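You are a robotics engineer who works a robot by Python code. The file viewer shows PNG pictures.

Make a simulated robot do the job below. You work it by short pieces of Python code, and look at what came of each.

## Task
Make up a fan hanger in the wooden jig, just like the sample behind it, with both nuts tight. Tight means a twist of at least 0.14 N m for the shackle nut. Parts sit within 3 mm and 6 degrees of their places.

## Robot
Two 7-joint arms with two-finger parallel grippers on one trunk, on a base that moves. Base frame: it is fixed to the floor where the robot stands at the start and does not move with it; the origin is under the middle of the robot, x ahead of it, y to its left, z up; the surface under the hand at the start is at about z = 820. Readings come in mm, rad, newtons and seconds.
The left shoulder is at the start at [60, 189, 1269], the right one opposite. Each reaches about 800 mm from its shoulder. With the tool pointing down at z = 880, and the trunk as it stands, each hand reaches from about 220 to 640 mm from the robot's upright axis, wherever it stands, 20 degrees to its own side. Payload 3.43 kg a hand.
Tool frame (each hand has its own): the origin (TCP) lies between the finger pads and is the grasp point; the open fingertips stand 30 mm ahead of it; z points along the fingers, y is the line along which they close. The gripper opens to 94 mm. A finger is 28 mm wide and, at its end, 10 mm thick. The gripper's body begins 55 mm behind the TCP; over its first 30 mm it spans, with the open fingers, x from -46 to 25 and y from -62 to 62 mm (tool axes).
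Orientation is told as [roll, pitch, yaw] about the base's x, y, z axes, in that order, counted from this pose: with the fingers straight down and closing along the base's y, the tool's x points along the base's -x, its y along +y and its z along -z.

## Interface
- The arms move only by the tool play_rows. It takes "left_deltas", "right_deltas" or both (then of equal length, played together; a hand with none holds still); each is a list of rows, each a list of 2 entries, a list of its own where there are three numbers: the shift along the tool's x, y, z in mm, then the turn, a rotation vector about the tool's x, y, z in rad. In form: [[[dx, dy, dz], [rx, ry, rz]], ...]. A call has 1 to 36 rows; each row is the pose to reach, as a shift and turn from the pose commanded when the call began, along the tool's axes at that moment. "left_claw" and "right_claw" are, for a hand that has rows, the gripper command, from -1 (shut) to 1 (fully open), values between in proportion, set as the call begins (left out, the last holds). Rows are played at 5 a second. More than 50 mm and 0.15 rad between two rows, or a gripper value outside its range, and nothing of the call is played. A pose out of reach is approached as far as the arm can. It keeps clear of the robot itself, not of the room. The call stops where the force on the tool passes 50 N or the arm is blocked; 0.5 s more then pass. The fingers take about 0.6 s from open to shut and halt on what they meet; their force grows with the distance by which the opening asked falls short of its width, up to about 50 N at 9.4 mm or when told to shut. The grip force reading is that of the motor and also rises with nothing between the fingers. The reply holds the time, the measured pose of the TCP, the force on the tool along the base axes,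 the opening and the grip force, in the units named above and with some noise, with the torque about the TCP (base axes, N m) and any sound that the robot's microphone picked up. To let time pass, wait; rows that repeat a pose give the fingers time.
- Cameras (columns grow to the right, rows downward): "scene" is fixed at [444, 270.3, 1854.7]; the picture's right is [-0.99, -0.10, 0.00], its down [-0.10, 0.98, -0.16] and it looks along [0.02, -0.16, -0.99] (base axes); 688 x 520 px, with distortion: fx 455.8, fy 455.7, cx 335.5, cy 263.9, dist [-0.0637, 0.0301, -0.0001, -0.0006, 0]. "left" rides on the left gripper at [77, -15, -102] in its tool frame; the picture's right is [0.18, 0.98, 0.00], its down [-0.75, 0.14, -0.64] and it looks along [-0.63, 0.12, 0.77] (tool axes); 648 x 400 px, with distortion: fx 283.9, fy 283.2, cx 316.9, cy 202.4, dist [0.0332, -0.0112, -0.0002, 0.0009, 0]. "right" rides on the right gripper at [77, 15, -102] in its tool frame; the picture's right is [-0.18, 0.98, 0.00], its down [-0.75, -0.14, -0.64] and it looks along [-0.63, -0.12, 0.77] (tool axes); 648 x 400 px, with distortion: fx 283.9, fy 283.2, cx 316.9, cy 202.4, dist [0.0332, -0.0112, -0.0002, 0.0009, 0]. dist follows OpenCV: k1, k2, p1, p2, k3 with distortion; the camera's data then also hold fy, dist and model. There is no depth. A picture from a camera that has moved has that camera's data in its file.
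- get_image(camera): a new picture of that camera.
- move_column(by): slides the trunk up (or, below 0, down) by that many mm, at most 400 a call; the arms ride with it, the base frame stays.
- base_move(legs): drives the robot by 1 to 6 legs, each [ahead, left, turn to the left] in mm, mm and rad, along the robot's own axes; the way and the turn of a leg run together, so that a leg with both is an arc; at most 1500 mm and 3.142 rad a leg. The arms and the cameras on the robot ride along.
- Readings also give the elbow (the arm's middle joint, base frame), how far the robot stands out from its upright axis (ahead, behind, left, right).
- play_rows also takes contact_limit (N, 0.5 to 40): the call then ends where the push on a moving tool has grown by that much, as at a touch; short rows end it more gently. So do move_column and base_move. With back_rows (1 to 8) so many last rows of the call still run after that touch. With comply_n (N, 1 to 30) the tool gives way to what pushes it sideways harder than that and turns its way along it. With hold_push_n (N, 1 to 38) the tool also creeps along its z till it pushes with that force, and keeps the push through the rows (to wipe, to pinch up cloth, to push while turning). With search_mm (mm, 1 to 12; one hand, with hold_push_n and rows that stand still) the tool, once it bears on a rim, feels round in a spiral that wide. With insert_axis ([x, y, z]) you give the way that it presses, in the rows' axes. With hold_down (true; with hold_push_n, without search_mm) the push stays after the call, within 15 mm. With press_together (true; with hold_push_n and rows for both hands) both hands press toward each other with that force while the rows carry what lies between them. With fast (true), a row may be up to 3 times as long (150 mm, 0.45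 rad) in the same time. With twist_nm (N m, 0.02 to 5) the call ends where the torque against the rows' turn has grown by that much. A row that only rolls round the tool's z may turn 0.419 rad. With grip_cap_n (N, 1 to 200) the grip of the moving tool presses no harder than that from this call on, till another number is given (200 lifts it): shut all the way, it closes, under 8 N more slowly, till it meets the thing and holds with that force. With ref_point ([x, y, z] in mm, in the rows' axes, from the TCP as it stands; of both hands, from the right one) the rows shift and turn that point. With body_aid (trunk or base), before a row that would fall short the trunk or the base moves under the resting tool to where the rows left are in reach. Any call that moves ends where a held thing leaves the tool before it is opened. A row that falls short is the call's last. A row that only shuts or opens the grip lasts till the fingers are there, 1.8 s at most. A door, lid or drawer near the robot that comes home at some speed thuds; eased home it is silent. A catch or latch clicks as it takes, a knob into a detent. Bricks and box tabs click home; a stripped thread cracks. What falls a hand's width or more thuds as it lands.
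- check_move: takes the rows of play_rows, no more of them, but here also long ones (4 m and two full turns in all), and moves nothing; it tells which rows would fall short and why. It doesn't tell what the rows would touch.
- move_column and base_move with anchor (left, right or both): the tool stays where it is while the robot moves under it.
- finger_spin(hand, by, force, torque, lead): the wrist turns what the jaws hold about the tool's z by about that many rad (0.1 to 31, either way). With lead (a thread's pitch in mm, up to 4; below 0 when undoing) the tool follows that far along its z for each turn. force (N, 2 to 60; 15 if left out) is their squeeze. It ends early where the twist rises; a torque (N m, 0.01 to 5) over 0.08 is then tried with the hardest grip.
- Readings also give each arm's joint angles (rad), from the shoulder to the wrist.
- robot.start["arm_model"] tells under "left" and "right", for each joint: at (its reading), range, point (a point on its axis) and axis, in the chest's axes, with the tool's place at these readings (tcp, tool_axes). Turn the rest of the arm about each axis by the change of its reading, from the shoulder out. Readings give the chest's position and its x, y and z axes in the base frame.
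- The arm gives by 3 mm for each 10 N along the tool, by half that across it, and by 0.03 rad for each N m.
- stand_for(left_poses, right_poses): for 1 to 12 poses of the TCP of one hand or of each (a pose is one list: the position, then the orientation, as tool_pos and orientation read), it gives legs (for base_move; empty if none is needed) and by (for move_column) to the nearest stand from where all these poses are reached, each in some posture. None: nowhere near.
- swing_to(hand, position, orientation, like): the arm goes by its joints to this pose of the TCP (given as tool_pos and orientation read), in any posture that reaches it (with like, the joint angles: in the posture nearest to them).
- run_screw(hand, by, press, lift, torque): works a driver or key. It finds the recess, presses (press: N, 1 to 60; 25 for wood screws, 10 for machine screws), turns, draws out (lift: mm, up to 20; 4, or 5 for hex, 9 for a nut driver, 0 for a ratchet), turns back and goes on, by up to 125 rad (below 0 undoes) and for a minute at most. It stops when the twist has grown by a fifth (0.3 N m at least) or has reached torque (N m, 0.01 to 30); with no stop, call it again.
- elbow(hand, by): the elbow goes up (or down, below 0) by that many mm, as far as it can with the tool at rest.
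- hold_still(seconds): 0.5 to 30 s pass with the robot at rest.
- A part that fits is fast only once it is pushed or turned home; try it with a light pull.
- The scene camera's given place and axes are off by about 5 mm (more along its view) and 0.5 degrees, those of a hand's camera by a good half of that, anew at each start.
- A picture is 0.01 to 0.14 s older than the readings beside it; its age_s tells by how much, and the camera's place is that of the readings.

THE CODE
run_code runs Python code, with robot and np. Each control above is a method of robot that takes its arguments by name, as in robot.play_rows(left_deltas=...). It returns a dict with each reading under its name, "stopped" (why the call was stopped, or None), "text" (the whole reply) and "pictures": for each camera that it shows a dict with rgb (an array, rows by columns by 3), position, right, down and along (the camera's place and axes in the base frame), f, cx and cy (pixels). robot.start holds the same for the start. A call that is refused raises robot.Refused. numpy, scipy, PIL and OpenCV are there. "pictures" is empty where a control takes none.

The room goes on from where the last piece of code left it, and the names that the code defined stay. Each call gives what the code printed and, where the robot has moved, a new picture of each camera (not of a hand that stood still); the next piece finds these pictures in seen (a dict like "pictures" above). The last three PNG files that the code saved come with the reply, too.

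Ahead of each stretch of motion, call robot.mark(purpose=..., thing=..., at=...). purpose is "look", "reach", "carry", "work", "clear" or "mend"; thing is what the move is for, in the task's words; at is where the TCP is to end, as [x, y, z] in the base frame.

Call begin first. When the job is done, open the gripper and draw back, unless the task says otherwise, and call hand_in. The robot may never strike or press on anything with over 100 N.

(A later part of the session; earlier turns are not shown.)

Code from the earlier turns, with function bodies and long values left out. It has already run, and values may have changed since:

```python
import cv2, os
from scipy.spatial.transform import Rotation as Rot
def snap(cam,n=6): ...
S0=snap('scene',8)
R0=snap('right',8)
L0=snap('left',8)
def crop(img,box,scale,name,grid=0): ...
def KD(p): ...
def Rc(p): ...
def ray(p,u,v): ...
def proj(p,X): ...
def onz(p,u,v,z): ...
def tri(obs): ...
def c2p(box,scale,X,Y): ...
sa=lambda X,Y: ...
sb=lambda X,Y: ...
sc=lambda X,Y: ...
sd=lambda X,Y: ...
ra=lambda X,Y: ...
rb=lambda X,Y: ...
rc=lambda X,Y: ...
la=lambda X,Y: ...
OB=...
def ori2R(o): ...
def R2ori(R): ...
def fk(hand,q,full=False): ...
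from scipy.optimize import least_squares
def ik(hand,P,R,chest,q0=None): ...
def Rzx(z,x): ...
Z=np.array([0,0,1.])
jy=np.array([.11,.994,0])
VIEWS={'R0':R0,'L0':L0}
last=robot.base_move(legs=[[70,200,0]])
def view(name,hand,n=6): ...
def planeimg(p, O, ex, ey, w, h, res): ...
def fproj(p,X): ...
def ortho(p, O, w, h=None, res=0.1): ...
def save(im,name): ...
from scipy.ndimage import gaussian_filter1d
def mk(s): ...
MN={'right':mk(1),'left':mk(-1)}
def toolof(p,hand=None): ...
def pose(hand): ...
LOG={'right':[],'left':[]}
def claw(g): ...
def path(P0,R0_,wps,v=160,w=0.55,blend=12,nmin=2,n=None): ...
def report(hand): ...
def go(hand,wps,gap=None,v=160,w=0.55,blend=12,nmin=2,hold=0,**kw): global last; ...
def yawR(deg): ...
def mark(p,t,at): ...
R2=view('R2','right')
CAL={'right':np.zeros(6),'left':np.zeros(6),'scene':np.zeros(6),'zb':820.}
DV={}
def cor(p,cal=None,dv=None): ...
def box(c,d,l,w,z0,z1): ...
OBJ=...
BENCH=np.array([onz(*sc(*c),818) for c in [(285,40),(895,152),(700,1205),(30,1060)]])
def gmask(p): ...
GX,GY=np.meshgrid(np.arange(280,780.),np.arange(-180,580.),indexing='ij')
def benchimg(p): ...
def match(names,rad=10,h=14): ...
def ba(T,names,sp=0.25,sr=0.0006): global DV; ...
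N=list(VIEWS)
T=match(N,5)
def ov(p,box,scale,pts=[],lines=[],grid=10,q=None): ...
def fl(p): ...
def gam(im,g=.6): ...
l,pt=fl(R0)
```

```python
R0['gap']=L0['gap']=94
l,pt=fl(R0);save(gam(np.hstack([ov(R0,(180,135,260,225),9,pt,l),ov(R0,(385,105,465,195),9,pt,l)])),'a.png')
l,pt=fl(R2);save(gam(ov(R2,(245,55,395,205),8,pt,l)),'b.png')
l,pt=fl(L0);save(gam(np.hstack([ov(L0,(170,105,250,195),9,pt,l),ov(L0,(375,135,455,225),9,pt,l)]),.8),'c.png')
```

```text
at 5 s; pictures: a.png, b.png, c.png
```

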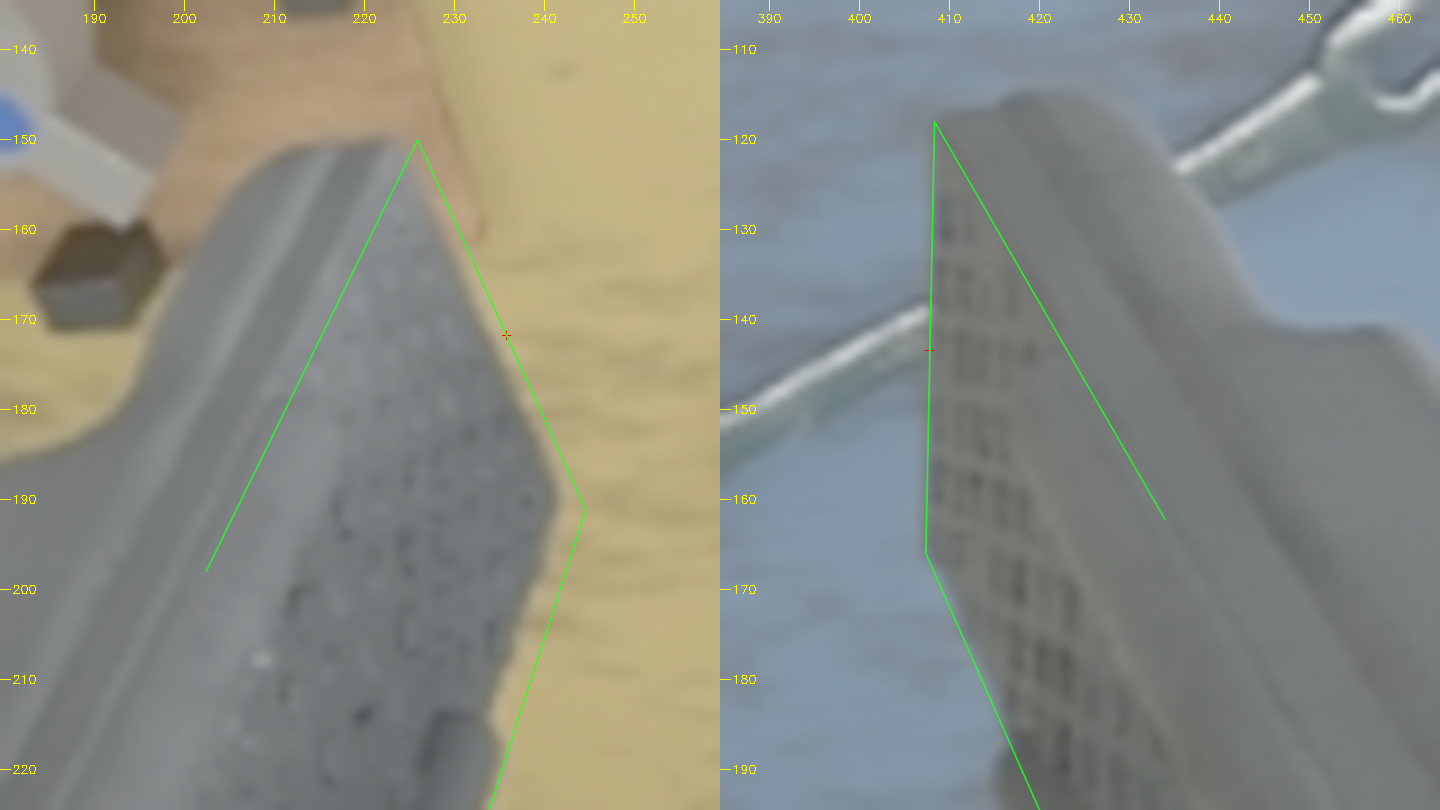

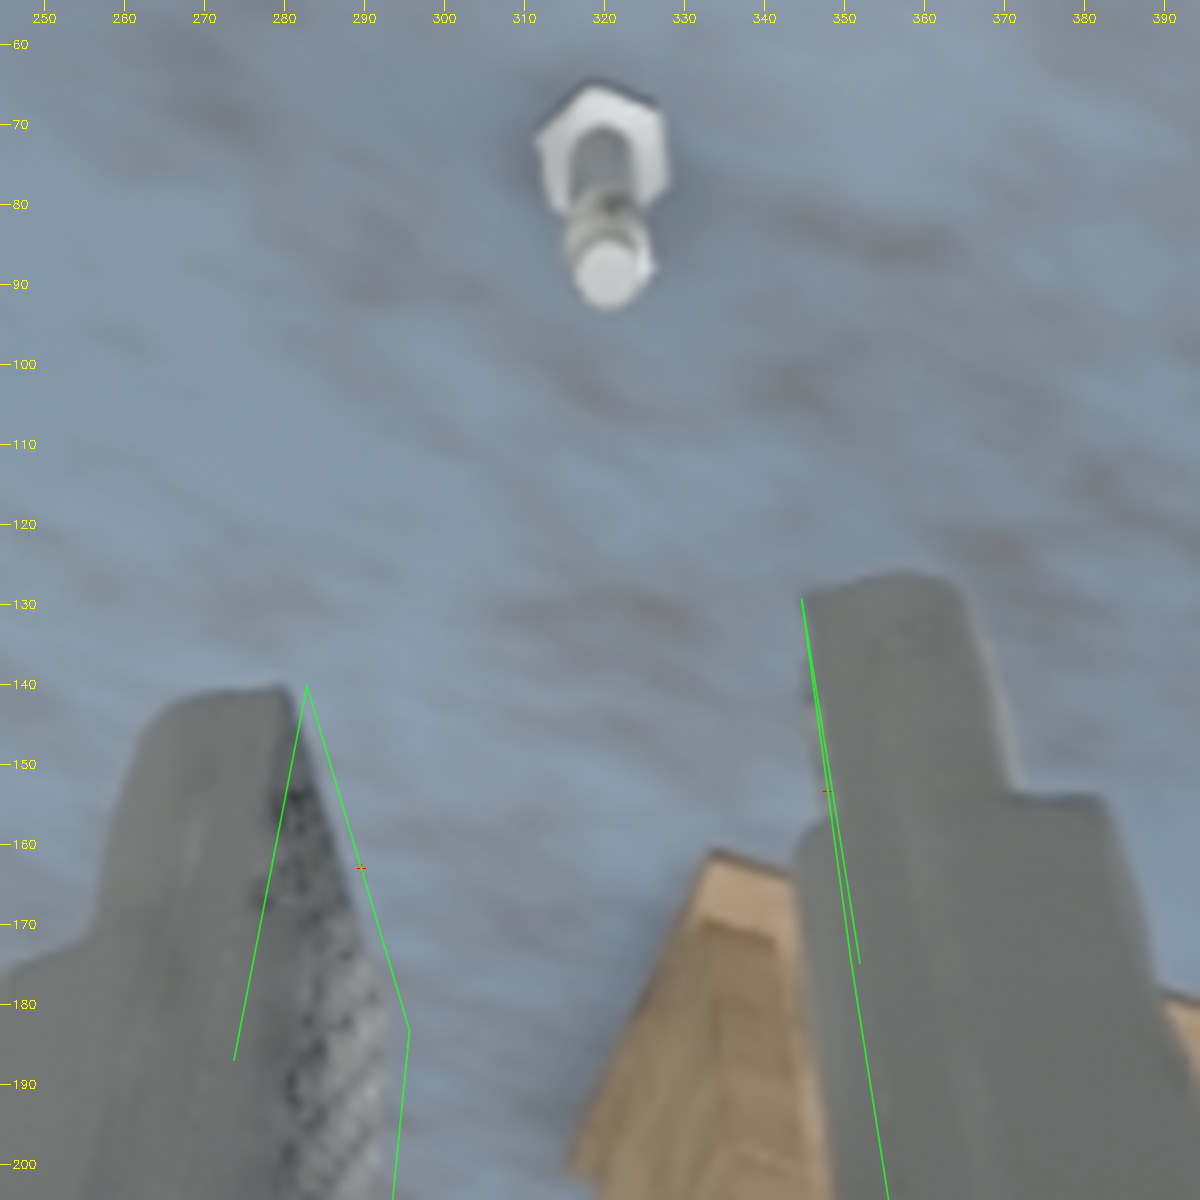

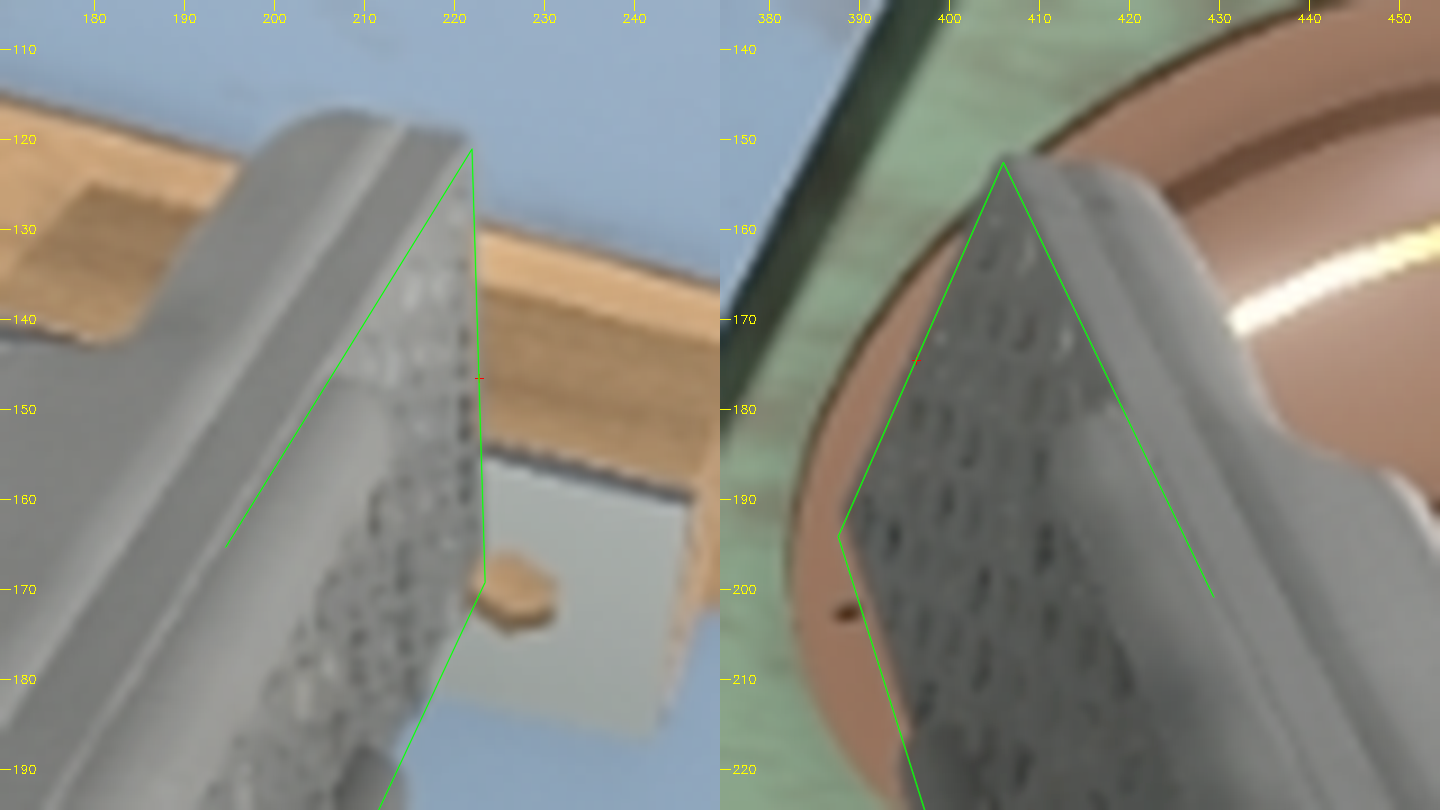

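```python
FO=[('R0',1,-1,c2p((180,135),9,393,137)),('R0',-1,-1,c2p((180,135),9,560,495)),('R0',1,1,c2p((385,105),9,931-720,108)),('R0',-1,1,c2p((385,105),9,925-720,551)),
('R2',1,-1,c2p((245,55),8,287,684)),('R2',-1,-1,c2p((245,55),8,390,1020)),('R2',1,1,c2p((245,55),8,805,594)),
('L0',1,-1,c2p((170,105),9,468,135)),('L0',-1,-1,c2p((170,105),9,480,560)),('L0',1,1,c2p((375,135),9,1005-720,151)),('L0',-1,1,c2p((375,135),9,836-720,518))]
ZBP=[820,10]
def ba(T,names,sp=0.3,sr=0.001,verbose=True):
    global DV
    idx={k:[] for k in names};uv={k:[] for k in names}
    for n,tr in enumerate(T):
        for k,u in tr:idx[k].append(n);uv[k].append(u)
    names=[k for k in names if idx[k]];D={}
    for k in names:
        K,Dd=KD(VIEWS[k]);x=cv2.undistortPointsIter(np.array(uv[k])[:,None],K,Dd,None,None,(3,50,1e-9))[:,0];D[k]=np.c_[x,np.ones(len(x))]
    def un(x): return {'right':x[:6],'left':x[6:12],'scene':x[12:18],'zb':ZBP[0]+x[18],'fg':x[19:22]},{k:x[22+6*i:28+6*i] for i,k in enumerate(names)}
    sig=np.r_[[2]*3,[.004]*3,[2]*3,[.004]*3,[4,4,8],[.008]*3,ZBP[1],.3,.5,.4,([sp]*3+[sr]*3)*len(names)]
    def f(y):
        cal,dv=un(y*sig);S=np.zeros((len(T),2));W=np.zeros(len(T));o=[]
        for k in names:
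            q=cor(VIEWS[k],cal,dv[k]);d=D[k]@Rc(q).T;t=(cal['zb']-q['position'][2])/d[:,2];X=(q['position']+d*t[:,None])[:,:2]
            w=1/(0.05+0.06*t/q['f']*np.linalg.norm(d,axis=1)/abs(d[:,2]));np.add.at(S,idx[k],X*w[:,None]**2);np.add.at(W,idx[k],w*w);o.append((k,X,w))
        M=S/W[:,None];r=np.concatenate([((X-M[idx[k]])*w[:,None]).ravel() for k,X,w in o]);r=r/np.sqrt(np.sqrt(1+(r/2)**2))
        rf=[];g=cal['fg']
        for k,sx,sy,u in FO:
            p=VIEWS[k];P,R=toolof(p);rf+=list((fproj(cor(p,cal),P+R@np.array([sx*(14+g[0]),sy*(p['gap']/2+g[1]),30+g[2]]))-u)/[.4,.7])
        return np.r_[r,rf,y]
    s=least_squares(f,np.zeros(len(sig)),max_nfev=12);cal,DV=un(s.x*sig);CAL.update(cal);sdv=np.sqrt(np.diag(np.linalg.inv(s.jac.T@s.jac)))*sig
    print(len(T),'tracks rms',s.fun[:-len(sig)].std().round(2),'zb',round(cal['zb'],2),sdv[18].round(2),cal['fg'])
    for i,k in enumerate(['right','left','scene']):print(k,cal[k][:3],cal[k][3:]*1000,'sd',sdv[6*i:6*i+3],sdv[6*i+3:6*i+6]*1000)
    if verbose:
        for k in names:print(k,len(idx[k]),DV[k][:3],DV[k][3:]*1000)
ba(T,N)
def V(k): return cor(VIEWS[k],None,DV.get(k))
def C(k): return cor(VIEWS[k])
nm={id(S0):'S0',id(R0):'R0',id(L0):'L0'}
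OB2={k:[(nm[id(p)],u,v) for p,u,v in o] for k,o in OB.items()}
OB2['boltB_top'].append(('R2',)+c2p((245,55),8,608,274));OB2['boltB_head'].append(('R2',)+c2p((245,55),8,604,164))
for k,o in OB2.items(): print(k,*tri([(V(n),u,v) for n,u,v in o]))
from scipy.ndimage import map_coordinates
def samp(p,uv,img=None):
    g=p['rgb'].astype(np.float32).mean(2) if img is None else img
    return map_coordinates(g,[uv[...,1],uv[...,0]],order=3,mode='nearest')
def edges(q,X,Nn,rng,sign,img=None):
    t=np.linspace(-rng,rng,int(rng*40)+1);v=samp(q,fproj(q,X[:,None]+t[None,:,None]*Nn[:,None]),img)
    g=np.gradient(gaussian_filter1d(v,2,axis=1),axis=1)/(t[1]-t[0]);g=abs(g) if sign==0 else g*sign
    i=g.argmax(1);return X+t[i][:,None]*Nn,g.max(1)*((i>0)&(i<len(t)-1))
def hexpts(c,af,deg): return np.array([np.array(c)+af/np.sqrt(3)*np.array([np.cos(a),np.sin(a),0]) for a in np.radians(deg+60*np.arange(7))])
def circ(c,r): return np.array([np.array(c)+r*np.array([np.cos(a),np.sin(a),0]) for a in np.linspace(0,2*np.pi,49)])
def fithex(q,c,af,deg,sign,keep=None,img=None):
    x=np.r_[c[0],c[1],af,deg]
    for rng in(1.5,1.,.8):
        ks=np.repeat(np.arange(6),7);s=np.tile(np.linspace(-.33,.33,7),6);a=np.radians(x[3]+30+60*ks);Nn=np.c_[np.cos(a),np.sin(a),0*a]
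        X=np.r_[x[:2],c[2]]+Nn*x[2]/2+np.cross(Z,Nn)*(s*x[2]/np.sqrt(3))[:,None];E,w=edges(q,X,Nn,rng,sign,img);ok=w>0
        if keep is not None: ok&=keep(X-np.r_[x[:2],c[2]])
        def f(x):
            a=np.radians(x[3]+30+60*ks);return ((E[:,0]-x[0])*np.cos(a)+(E[:,1]-x[1])*np.sin(a)-x[2]/2)[ok]
        s_=least_squares(f,x,loss='cauchy',f_scale=.12);x=s_.x
    return x,round(float(np.median(abs(s_.fun))),3),int(ok.sum())
def fitcirc(q,c,r,sign,keep=None,img=None,rngs=(1.5,1,.7)):
    x=np.r_[c[0],c[1],r]
    for rng in rngs:
        a=np.linspace(0,2*np.pi,48,endpoint=False);Nn=np.c_[np.cos(a),np.sin(a),0*a];E,w=edges(q,np.r_[x[:2],c[2]]+Nn*x[2],Nn,rng,sign,img);ok=w>0
        if keep is not None: ok&=keep(Nn)
        s_=least_squares(lambda x:(np.hypot(E[:,0]-x[0],E[:,1]-x[1])-x[2])[ok],x,loss='cauchy',f_scale=.12);x=s_.x
    return x,round(float(np.median(abs(s_.fun))),3),int(ok.sum())
def unhid(q,c,r=5.3):
    d=np.array(c)-q['position'];d[2]=0;d/=np.linalg.norm(d);n=np.cross(Z,d);return lambda X:(X@d<0)|(abs(X@n)>r)
for k in('R2','R0'):
    q=V(k);c=tri([(V(n),u,v) for n,u,v in OB2['boltB_head']])[0];print(k,fithex(q,c,13,25,-1,unhid(q,c)))
```

```text
127 tracks rms 0.4 zb 818.59 0.76 [-0.123  0.661  0.079]
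right [ 1.729  0.561 -1.355] [ 2.339 -3.959  1.947] sd [0.348 0.17  0.644] [0.678 0.855 1.097]
left [ 1.543  2.001 -1.418] [ 0.764  7.223 -1.47 ] sd [0.364 0.219 0.625] [1.028 1.172 1.259]
scene [-4.832 -2.844 -9.866] [ 1.489  3.197 -5.665] sd [1.448 1.288 0.96 ] [1.605 1.669 1.402]
R0 66 [0.122 0.205 0.186] [ 0.213 -1.061  0.926]
L0 40 [-0.089  0.152 -0.357] [0.063 0.901 0.037]
R1 96 [-0.119 -0.018  0.054] [ 0.189  0.227 -1.956]
R2 57 [ 0.113 -0.322  0.132] [-0.909 -0.126  0.538]
S0 123 [-0.027 -0.016 -0.014] [ 0.023  0.05  -0.089]
nutA [ 328.2 -117.6  825.7] [0.2, 0.2]
nutB [405.6 -19.3 825.3] [0.0, 0.0]
boltA_top [393.6 -69.4 861. ] [0.2, 0.2]
boltA_head [393.7 -69.8 824.4] [0.1, 0.1]
boltB_top [339.9 104.3 861.3] [0.4, 0.3, 0.2]
boltB_head [340.1 104.5 823.8] [0.1, 0.3, 0.3]
bobbin [ 524.4 -110.5  837. ] [0.3, 0.3]
canopy_top [ 657.7 -103.3  886.5] [0.1, 0.1]
pocket1 [468.3 283.6 872.7] [0.1, 0.1]
pocket2 [473.9 335.5 872.1] [0.0, 0.0]
pl1a [431.5 447.8 831.9] [0.1, 0.1]
pl1b [436.7 499.1 832.6] [0.2, 0.2]
pl2a [389.5 451.9 831.2] [0.3, 0.3]
pl2b [394.9 503.4 832. ] [0.2, 0.2]
rodhole_a [581.2 182.8 836.6] [0.2, 0.2]
rodhole_b [613.2 424.4 836.2] [0.1, 0.1]
s_hole [656.8  19.1 894.3] [0.8, 0.8, 0.2]
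s_nut1 [681.9 262.5 904.3] [0.7, 0.7]
s_nut2 [686.9 313.9 905. ] [1.1, 1.1]
post_near [436.5 147.7 887.5] [1.3, 1.3, 1.7]
post_far [471.3 144.8 887.3] [1.2, 0.9, 0.5]
jigc1 [444.  261.5 872.4] [0.2, 0.2]
jigc2 [487.6 257.  872.6] [0.2, 0.2]
jigc3 [454.1 361.9 871.1] [0.5, 0.5]
jigc4 [499.5 356.9 868.3] [0.1, 0.1]
ring [542.9 -46.1 824.3] [0.1, 0.1]
R2 (array([340.011, 104.625,  13.266,  24.26 ]), 0.056, 30)
R0 (array([339.913, 104.531,  13.11 ,  23.107]), 0.065, 31)
at 5 s; pictures: none, as the robot has not moved
```

```python
mark('reach','first bolt',[340,104.7,871])
go('right',[([340,104.7,910],yawR(25)),([340,104.7,871],yawR(25))],gap=20,v=110)
R3=view('R3','right')
q=C('R3');c=np.array([340,104.6,824.]);print(fithex(q,c,13,24,-1,unhid(q,c)),fitcirc(q,[340,104.6,861.3],3.2,-1))
l,pt=fl(R3);save(gam(ov(R3,(270,105,370,205),10,pt,l+[hexpts(c,13,24.2),circ([340,104.6,861.3],3.2)]),.8),'a.png')
```

```text
right t 6.4 P [341.01 101.92 870.37] ori [-0.004 -0.     0.434] F [-0.3, 0.0, -0.6] T [0.02, 0.0, 0.02] gap 19.6 0.0 stop None
["right joints allow a turn about the tool's z of: [2.967, -2.967]"]
(array([340.605, 105.005,  13.505,  25.527]), 0.095, 26) (array([339.428, 103.088,   3.708]), 0.181, 39)
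at 6 s; pictures: scene, right, a.png
```

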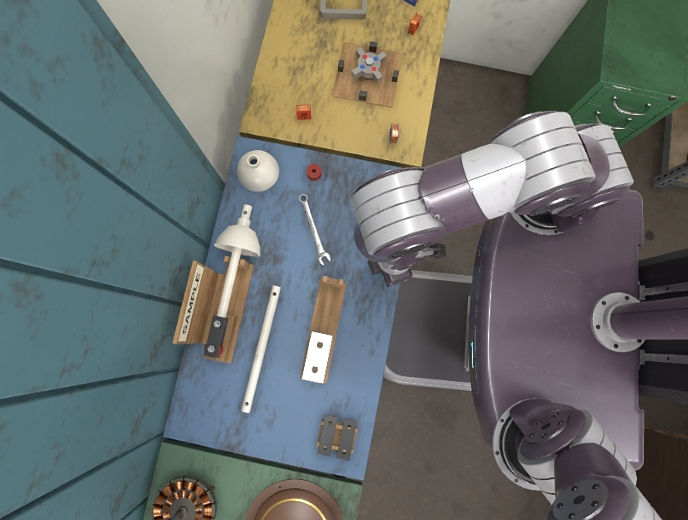

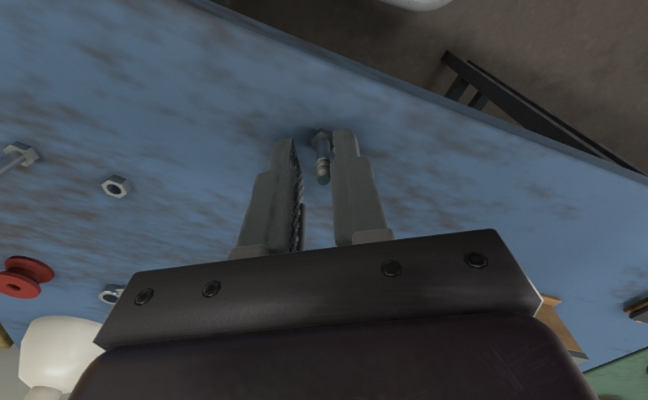

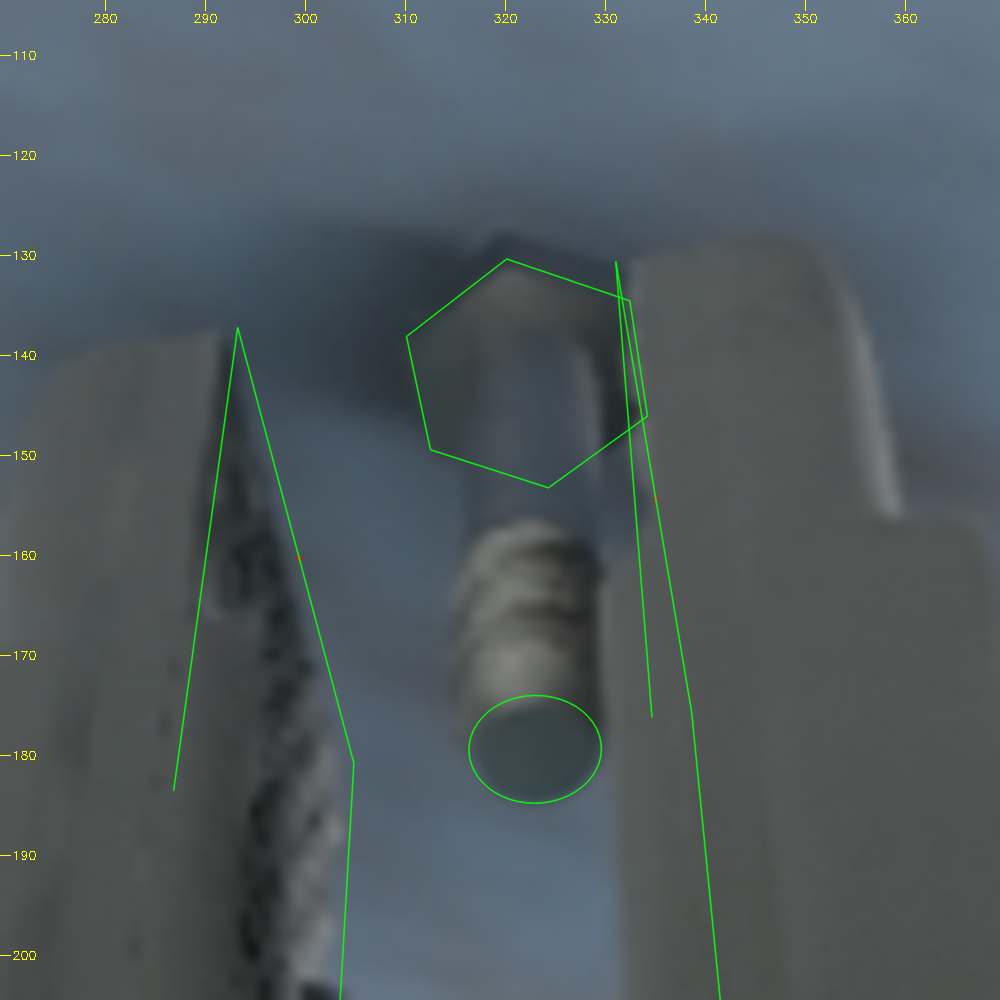

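```python
print(last['text'])
P,R=pose('right');print(P,R2ori(R))
for k in('R2','R3'):
    P,R=toolof(VIEWS[k]);print(k,P,R2ori(R),VIEWS[k]['tp'],VIEWS[k]['to'])
print(robot.check_move(right_deltas=[[[0,0,0],[0,0,0]]]))
```

```text
time_s: 6.4
left_tool_pos: [396.8, 629.0, 1089.8]
left_orientation: [0.0, 0.002, -0.004]
left_ft_force: [0.0, 0.0, -0.6]
left_ft_torque: [-0.01, 0.01, 0.01]
left_finger_gap: 94.0
left_grip_force: 0.1
left_joint angles: [0.735, 0.353, 0.405, 1.848, 0.0, 0.538, -0.735]
left_elbow: [271.8, 516.0, 1507.2]
right_tool_pos: [340.2, 103.3, 871.8]
right_orientation: [-0.004, 0.0, 0.433]
right_ft_force: [-0.3, 0.0, -0.6]
right_ft_torque: [0.02, 0.0, 0.02]
right_finger_gap: 19.6
right_grip_force: 0.0
right_joint angles: [-0.407, 0.81, 0.75, 1.876, 0.012, -0.298, -0.042]
right_elbow: [382.5, 118.3, 1345.6]
right joints allow a turn about the tool's z of: [2.967, -2.967]
trunk travel left (down, up): [-841.0, 149.0]
robot x, y, heading: [71.7, 198.4, -0.006]
stands out: [384.0, 251.0, 491.0, 274.0]
chest position: [70.5, 202.0, 1268.1]
chest axes: [[1.0, -0.003, -0.0013], [0.003, 1.0, -0.0011], [0.0013, 0.0011, 1.0]]
[341.012 101.919 870.374] [-0.004 -0.     0.434]
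R2 [345.113 102.793 986.718] [0.008 0.002 0.433] [344.  102.7 988. ] [0.006 0.001 0.435]
R3 [341.012 101.919 870.374] [-0.004 -0.     0.434] [340.2 103.3 871.8] [-0.004  0.     0.433]
{'stopped': None, 'text': 'every row is in reach', 'every row is in reach': '', 'pictures': {}}
at 6 s; pictures: scene
```

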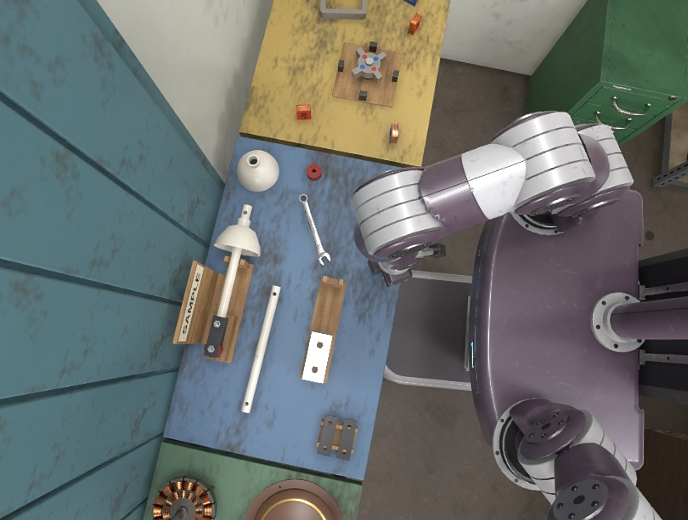

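```python
go('right',[([340.2,104.6,871],yawR(25))],gap=16,nmin=2)
R4=view('R4','right')
P,R=toolof(R4);print(R.T@(np.array([340.3,104.7,851])-P))
l,pt=fl(R4);save(gam(ov(R4,(270,105,370,205),10,pt,l+[hexpts(c,13,24.2),circ([340,104.6,861.3],3.2)]),.8),'a.png')
```

```text
right t 7.1 P [339.74 106.31 871.7 ] ori [-0.006  0.001  0.442] F [-0.4, 0.2, -0.2] T [0.03, -0.03, 0.04] gap 15.8 0.1 stop None
["right joints allow a turn about the tool's z of: [2.967, -2.967]"]
[ 0.162 -1.564 20.713]
at 7 s; pictures: scene, right, a.png
```

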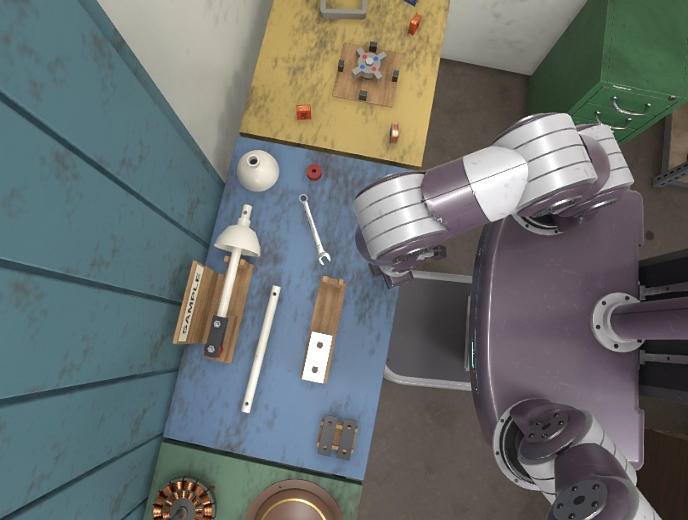

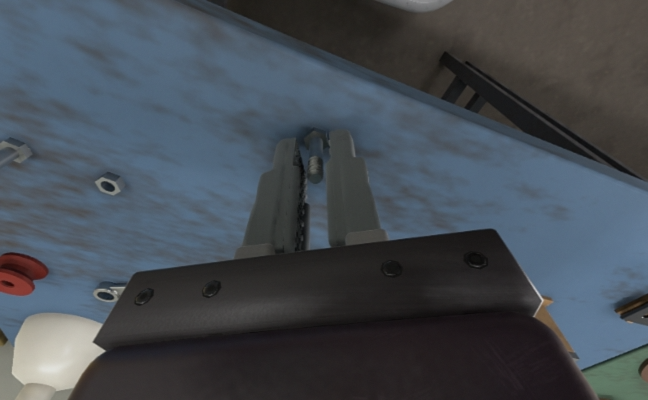

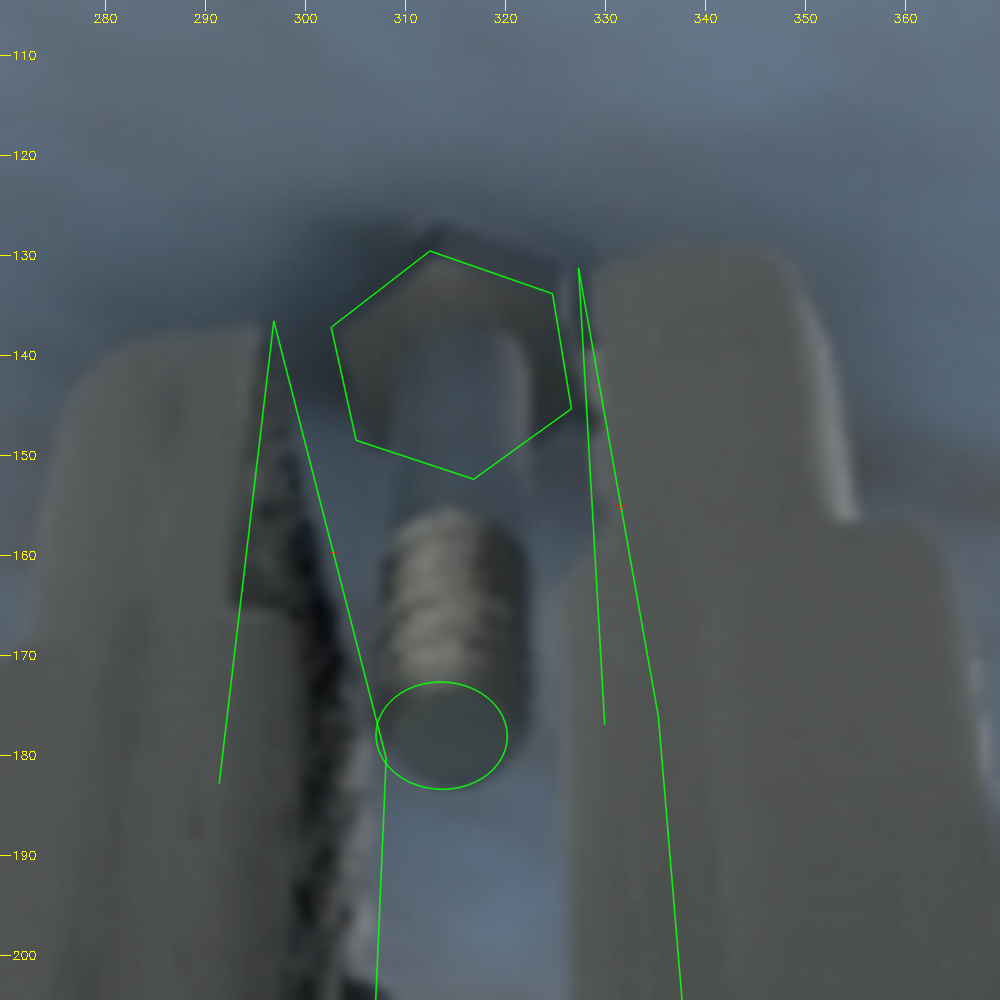

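```python
last=robot.hold_still(seconds=0.5);report('right');print(last['right_tool_pos'],last['right_orientation'],last['chest axes'],last['right_joint angles'])
R5=view('R5','right')
def shift(a,b,box):
    x0,y0,x1,y1=box;f=lambda p:cv2.GaussianBlur(p['rgb'].astype(np.float32).mean(2),(0,0),.8)[y0:y1,x0:x1].copy()
    return cv2.findTransformECC(f(a),f(b),np.eye(2,3,dtype=np.float32),cv2.MOTION_TRANSLATION,(3,100,1e-6),None,1)[1][:,2]
print(shift(R4,R5,(304,122,325,188)),shift(R4,R5,(60,60,230,220)))
N=[k for k in VIEWS if k!='L1'];T=match(N,4);ba(T,N)
```

```text
right t 7.6 P [339.79 106.07 871.67] ori [-0.006  0.001  0.442] F [-0.4, -1.2, 0.7] T [0.02, -0.02, 0.04] gap 15.8 0.0 stop None
[339.5, 106.1, 872.4] [-0.006, 0.0, 0.443] [[1.0, -0.003, -0.0013], [0.003, 1.0, -0.0011], [0.0013, 0.0011, 1.0]] [-0.426, 0.806, 0.75, 1.88, 0.014, -0.295, -0.033]
[-0.292  0.687] [0.156 0.96 ]
123 tracks rms 0.55 zb 818.8 0.68 [-0.087  0.744  0.104]
right [ 2.009  0.522 -1.576] [ 1.686 -4.348  2.146] sd [0.33  0.154 0.631] [0.491 0.656 1.037]
left [ 1.651  2.016 -1.697] [ 0.744  7.241 -1.306] sd [0.356 0.215 0.614] [1.018 1.149 1.234]
scene [-4.616 -3.723 -9.187] [ 2.561  3.236 -5.954] sd [1.439 1.246 0.889] [1.562 1.643 1.381]
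R0 68 [0.265 0.355 0.034] [-0.139 -1.134  0.861]
L0 39 [ 0.022  0.314 -0.253] [0.342 0.65  0.168]
R1 94 [0.009 0.142 0.019] [-0.197  0.057 -2.038]
R2 52 [ 0.335 -0.138  0.118] [-1.121 -0.391  0.776]
S0 119 [-0.026 -0.021 -0.013] [ 0.04   0.051 -0.093]
R3 28 [-0.121  0.084  0.034] [-0.563  0.484 -0.376]
R4 32 [ 0.068 -0.494  0.029] [0.615 0.402 0.318]
R5 31 [-0.553 -0.243  0.033] [ 0.669  0.416 -0.077]
at 8 s; pictures: scene
```

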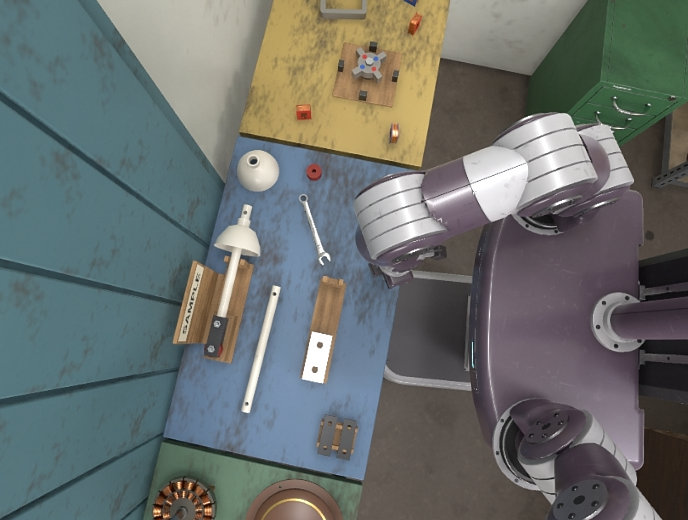

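```python
def intool(p,u,v,zt):
    q=cor(p);P,R=toolof(p);o,d=ray(q,u,v);o=R.T@(o-P);d=R.T@d;return o+d*(zt-o[2])/d[2]
print(intool(R5,314.3,178.7,10.4))
def rows(hand,r,gap=None,**kw):
    global last
    a={hand+'_deltas':[[list(map(float,x[0])),list(map(float,x[1]))] for x in r]}
    if gap is not None:a[hand+'_claw']=claw(gap)
    last=robot.play_rows(**a,**kw);return report(hand)
O3=[0,0,0]
P,R=rows('right',[[[0,-0.9,0],O3]])
e=R.T@(np.array([340.2,104.7,851])-P);print(e)
if abs(e[1])<1.0:
    rows('right',[[O3,O3]],gap=0,grip_cap_n=25)
R6=view('R6','right')
l,pt=fl(R6);save(gam(ov(R6,(270,105,370,205),10,pt,l+[hexpts(c,13,24.2),circ([340,104.6,861.3],3.2)]),.7),'a.png')
```

```text
[ 0.153 -1.345 10.4  ]
right t 7.9 P [339.79 105.99 871.67] ori [-0.006  0.001  0.442] F [-0.1, -1.1, 0.9] T [-0.01, 0.03, 0.03] gap 15.8 0.0 stop None
["right joints allow a turn about the tool's z of: [2.967, -2.967]"]
[ 0.146 -1.223 20.68 ]
at 8 s; pictures: scene, a.png
```

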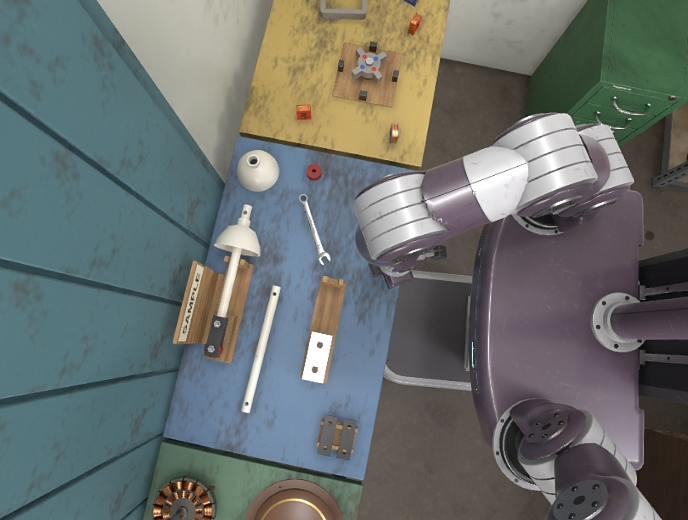

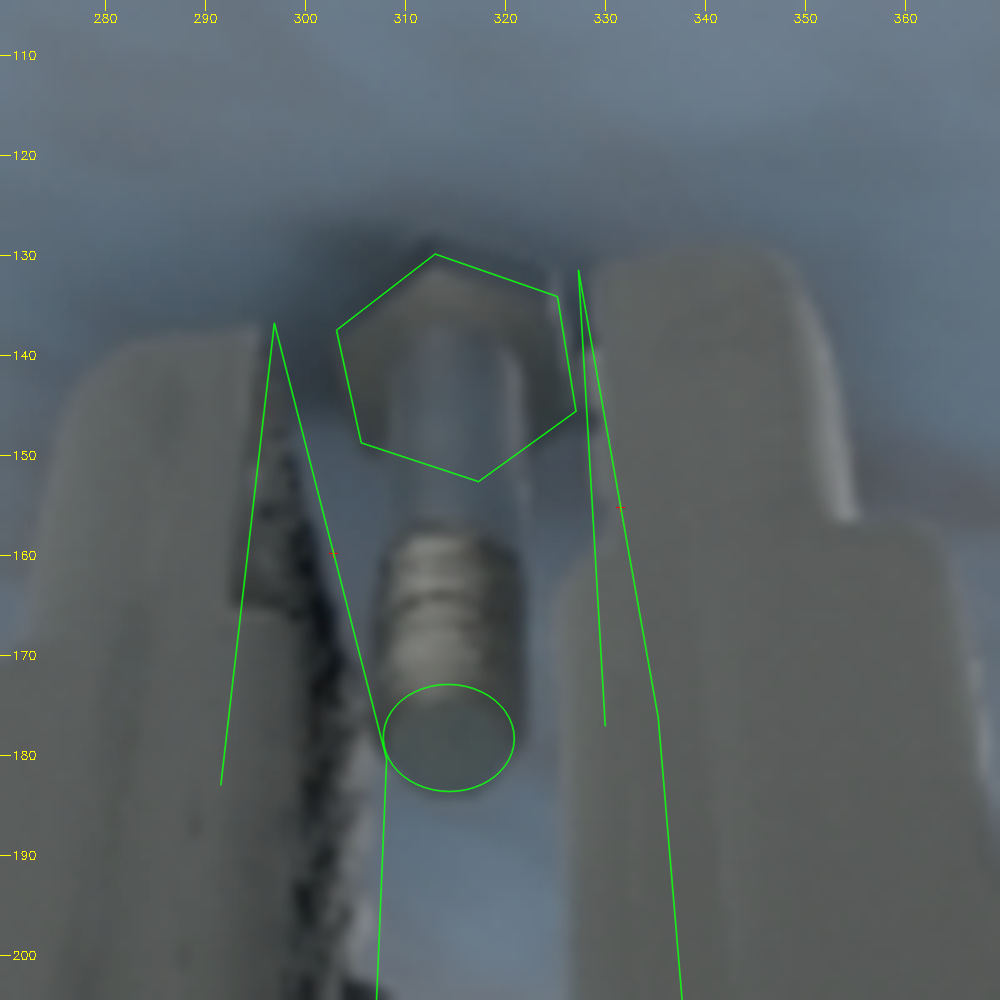

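```python
rows('right',[[O3,O3]],gap=0,grip_cap_n=7)
R6=view('R6','right')
l,pt=fl(R6);save(gam(ov(R6,(270,105,370,205),10,pt,l+[hexpts(c,13,24.2),circ([340,104.6,861.3],3.2)]),.7),'a.png')
```

```text
right t 9.2 P [340.02 105.11 872.09] ori [-0.002  0.002  0.441] F [0.2, 0.6, 0.3] T [-0.01, 0.0, 0.02] gap 6.8 18.2 stop None
["right joints allow a turn about the tool's z of: [2.967, -2.967]"]
at 9 s; pictures: scene, right, a.png
```

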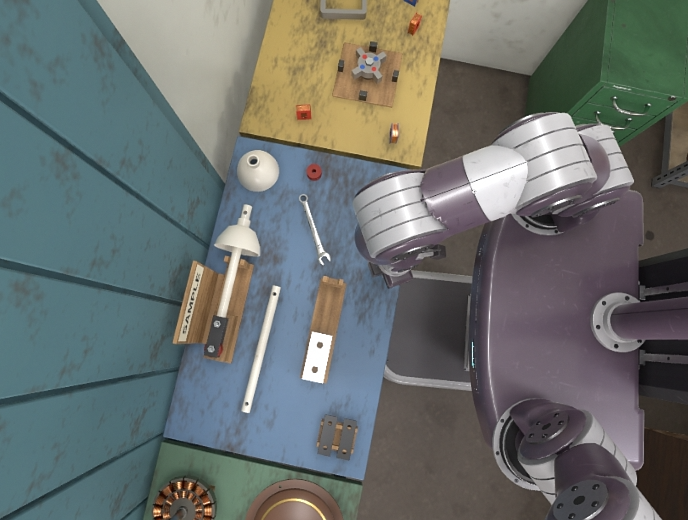

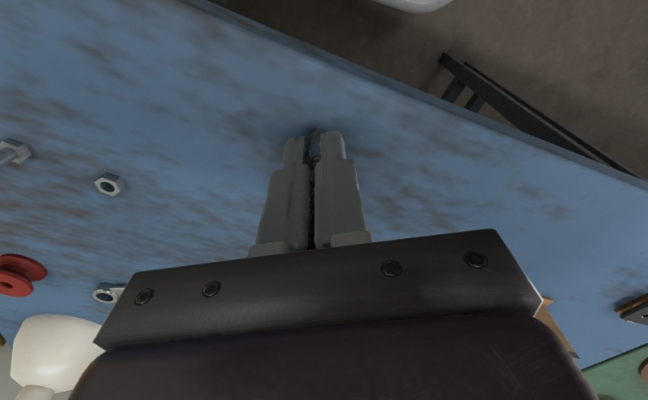

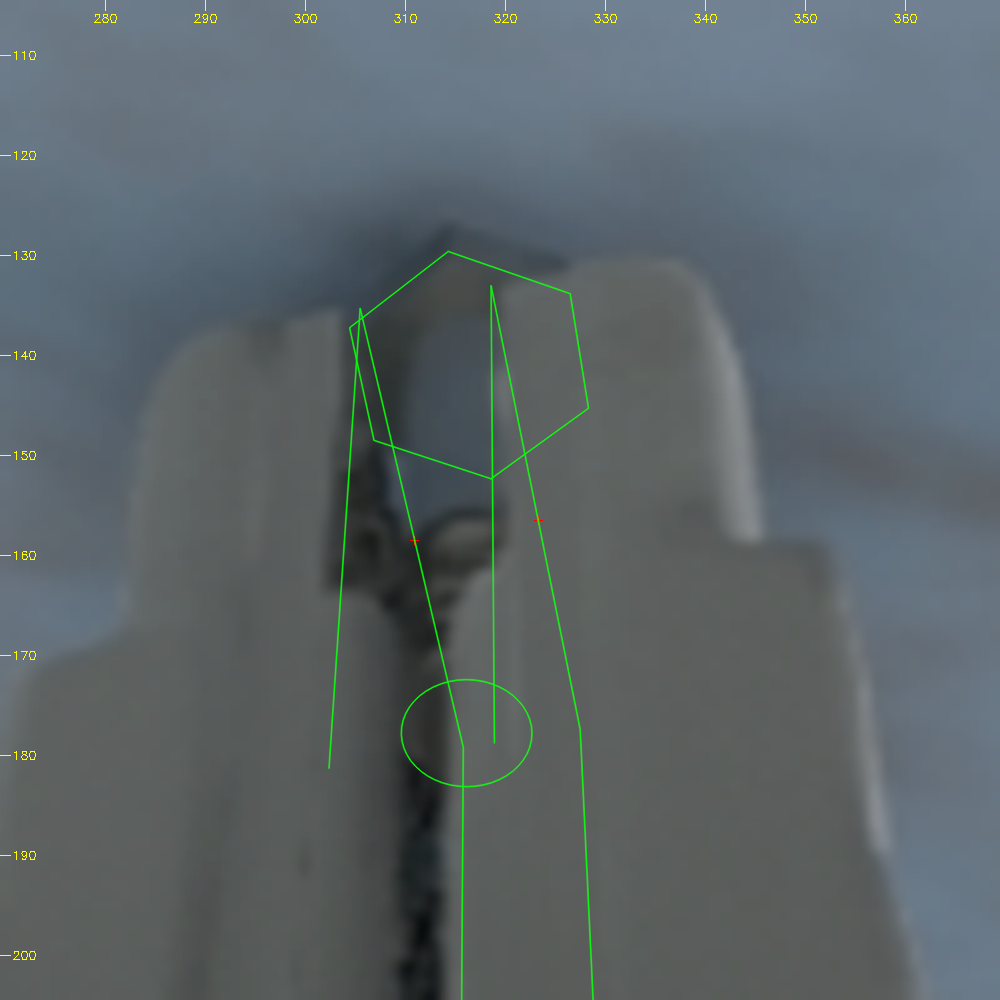

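```python
P,R=toolof(R6);HB=R.T@(np.array([340.1,104.65,818.8])-P);print(HB)
mark('carry','first bolt',[474,335.6,921])
go('right',[([342,112,958],yawR(22)),([474,335.5,958],yawR(-4.95))],blend=22,v=170,hold=2,grip_cap_n=25)
R7=view('R7','right');print(last['text'])
q=C('R7')
for c in([468.3,283.6,872.5],[473.9,335.5,872.5]):
    for k in('R7','R1'):print(k,fithex(V(k),np.array(c),13.6,-6,1))
l,pt=fl(R7);save(gam(ov(R7,(210,70,380,175),8,pt,l+[hexpts([468.3,283.6,872.5],13.6,-6),hexpts([473.9,335.5,872.5],13.6,-6)]),.8),'a.png')
```

```text
[ 0.027 -0.331 53.293]
right t 12.1 P [474.85 336.8  957.1 ] ori [ 0.007 -0.003 -0.083] F [0.2, -0.5, -0.3] T [-0.01, -0.01, 0.03] gap 6.7 24.4 stop None
["right joints allow a turn about the tool's z of: [2.094, -3.84]"]
time_s: 12.1
left_tool_pos: [396.7, 629.0, 1089.8]
left_orientation: [0.0, 0.002, -0.004]
left_ft_force: [0.5, -0.1, 0.5]
left_mean force: [0.05, 0.39, -0.22]
left_ft_torque: [0.01, 0.0, 0.01]
left_finger_gap: 94.0
left_grip_force: 0.2
left_joint angles: [0.733, 0.349, 0.405, 1.85, 0.0, 0.538, -0.733]
left_elbow: [271.3, 513.7, 1510.7]
right_tool_pos: [475.0, 336.9, 958.8]
right_orientation: [0.009, -0.002, -0.081]
right_ft_force: [0.2, -0.5, -0.3]
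right_mean force: [0.48, 0.39, 0.22]
right_ft_torque: [-0.01, -0.01, 0.03]
right_finger_gap: 6.7
right_grip_force: 24.4
right_joint angles: [-0.754, 0.99, 0.265, 1.316, 0.005, 0.562, 0.829]
right_elbow: [343.4, 213.9, 1376.0]
right joints allow a turn about the tool's z of: [2.094, -3.84]
trunk travel left (down, up): [-841.0, 149.0]
robot x, y, heading: [71.7, 198.4, -0.006]
stands out: [459.0, 251.0, 491.0, 279.0]
chest position: [70.9, 201.9, 1268.5]
chest axes: [[1.0, -0.0029, -0.0014], [0.0029, 1.0, -0.0017], [0.0014, 0.0017, 1.0]]
R7 (array([469.2  , 285.581,  13.402,  -6.42 ]), 0.043, 42)
R1 (array([468.87 , 284.258,  13.238,  -5.174]), 0.092, 42)
R7 (array([474.482, 337.383,  13.412,  -5.959]), 0.057, 42)
R1 (array([474.208, 335.845,  13.365,  -5.505]), 0.083, 42)
at 12 s; pictures: scene, right, a.png
```

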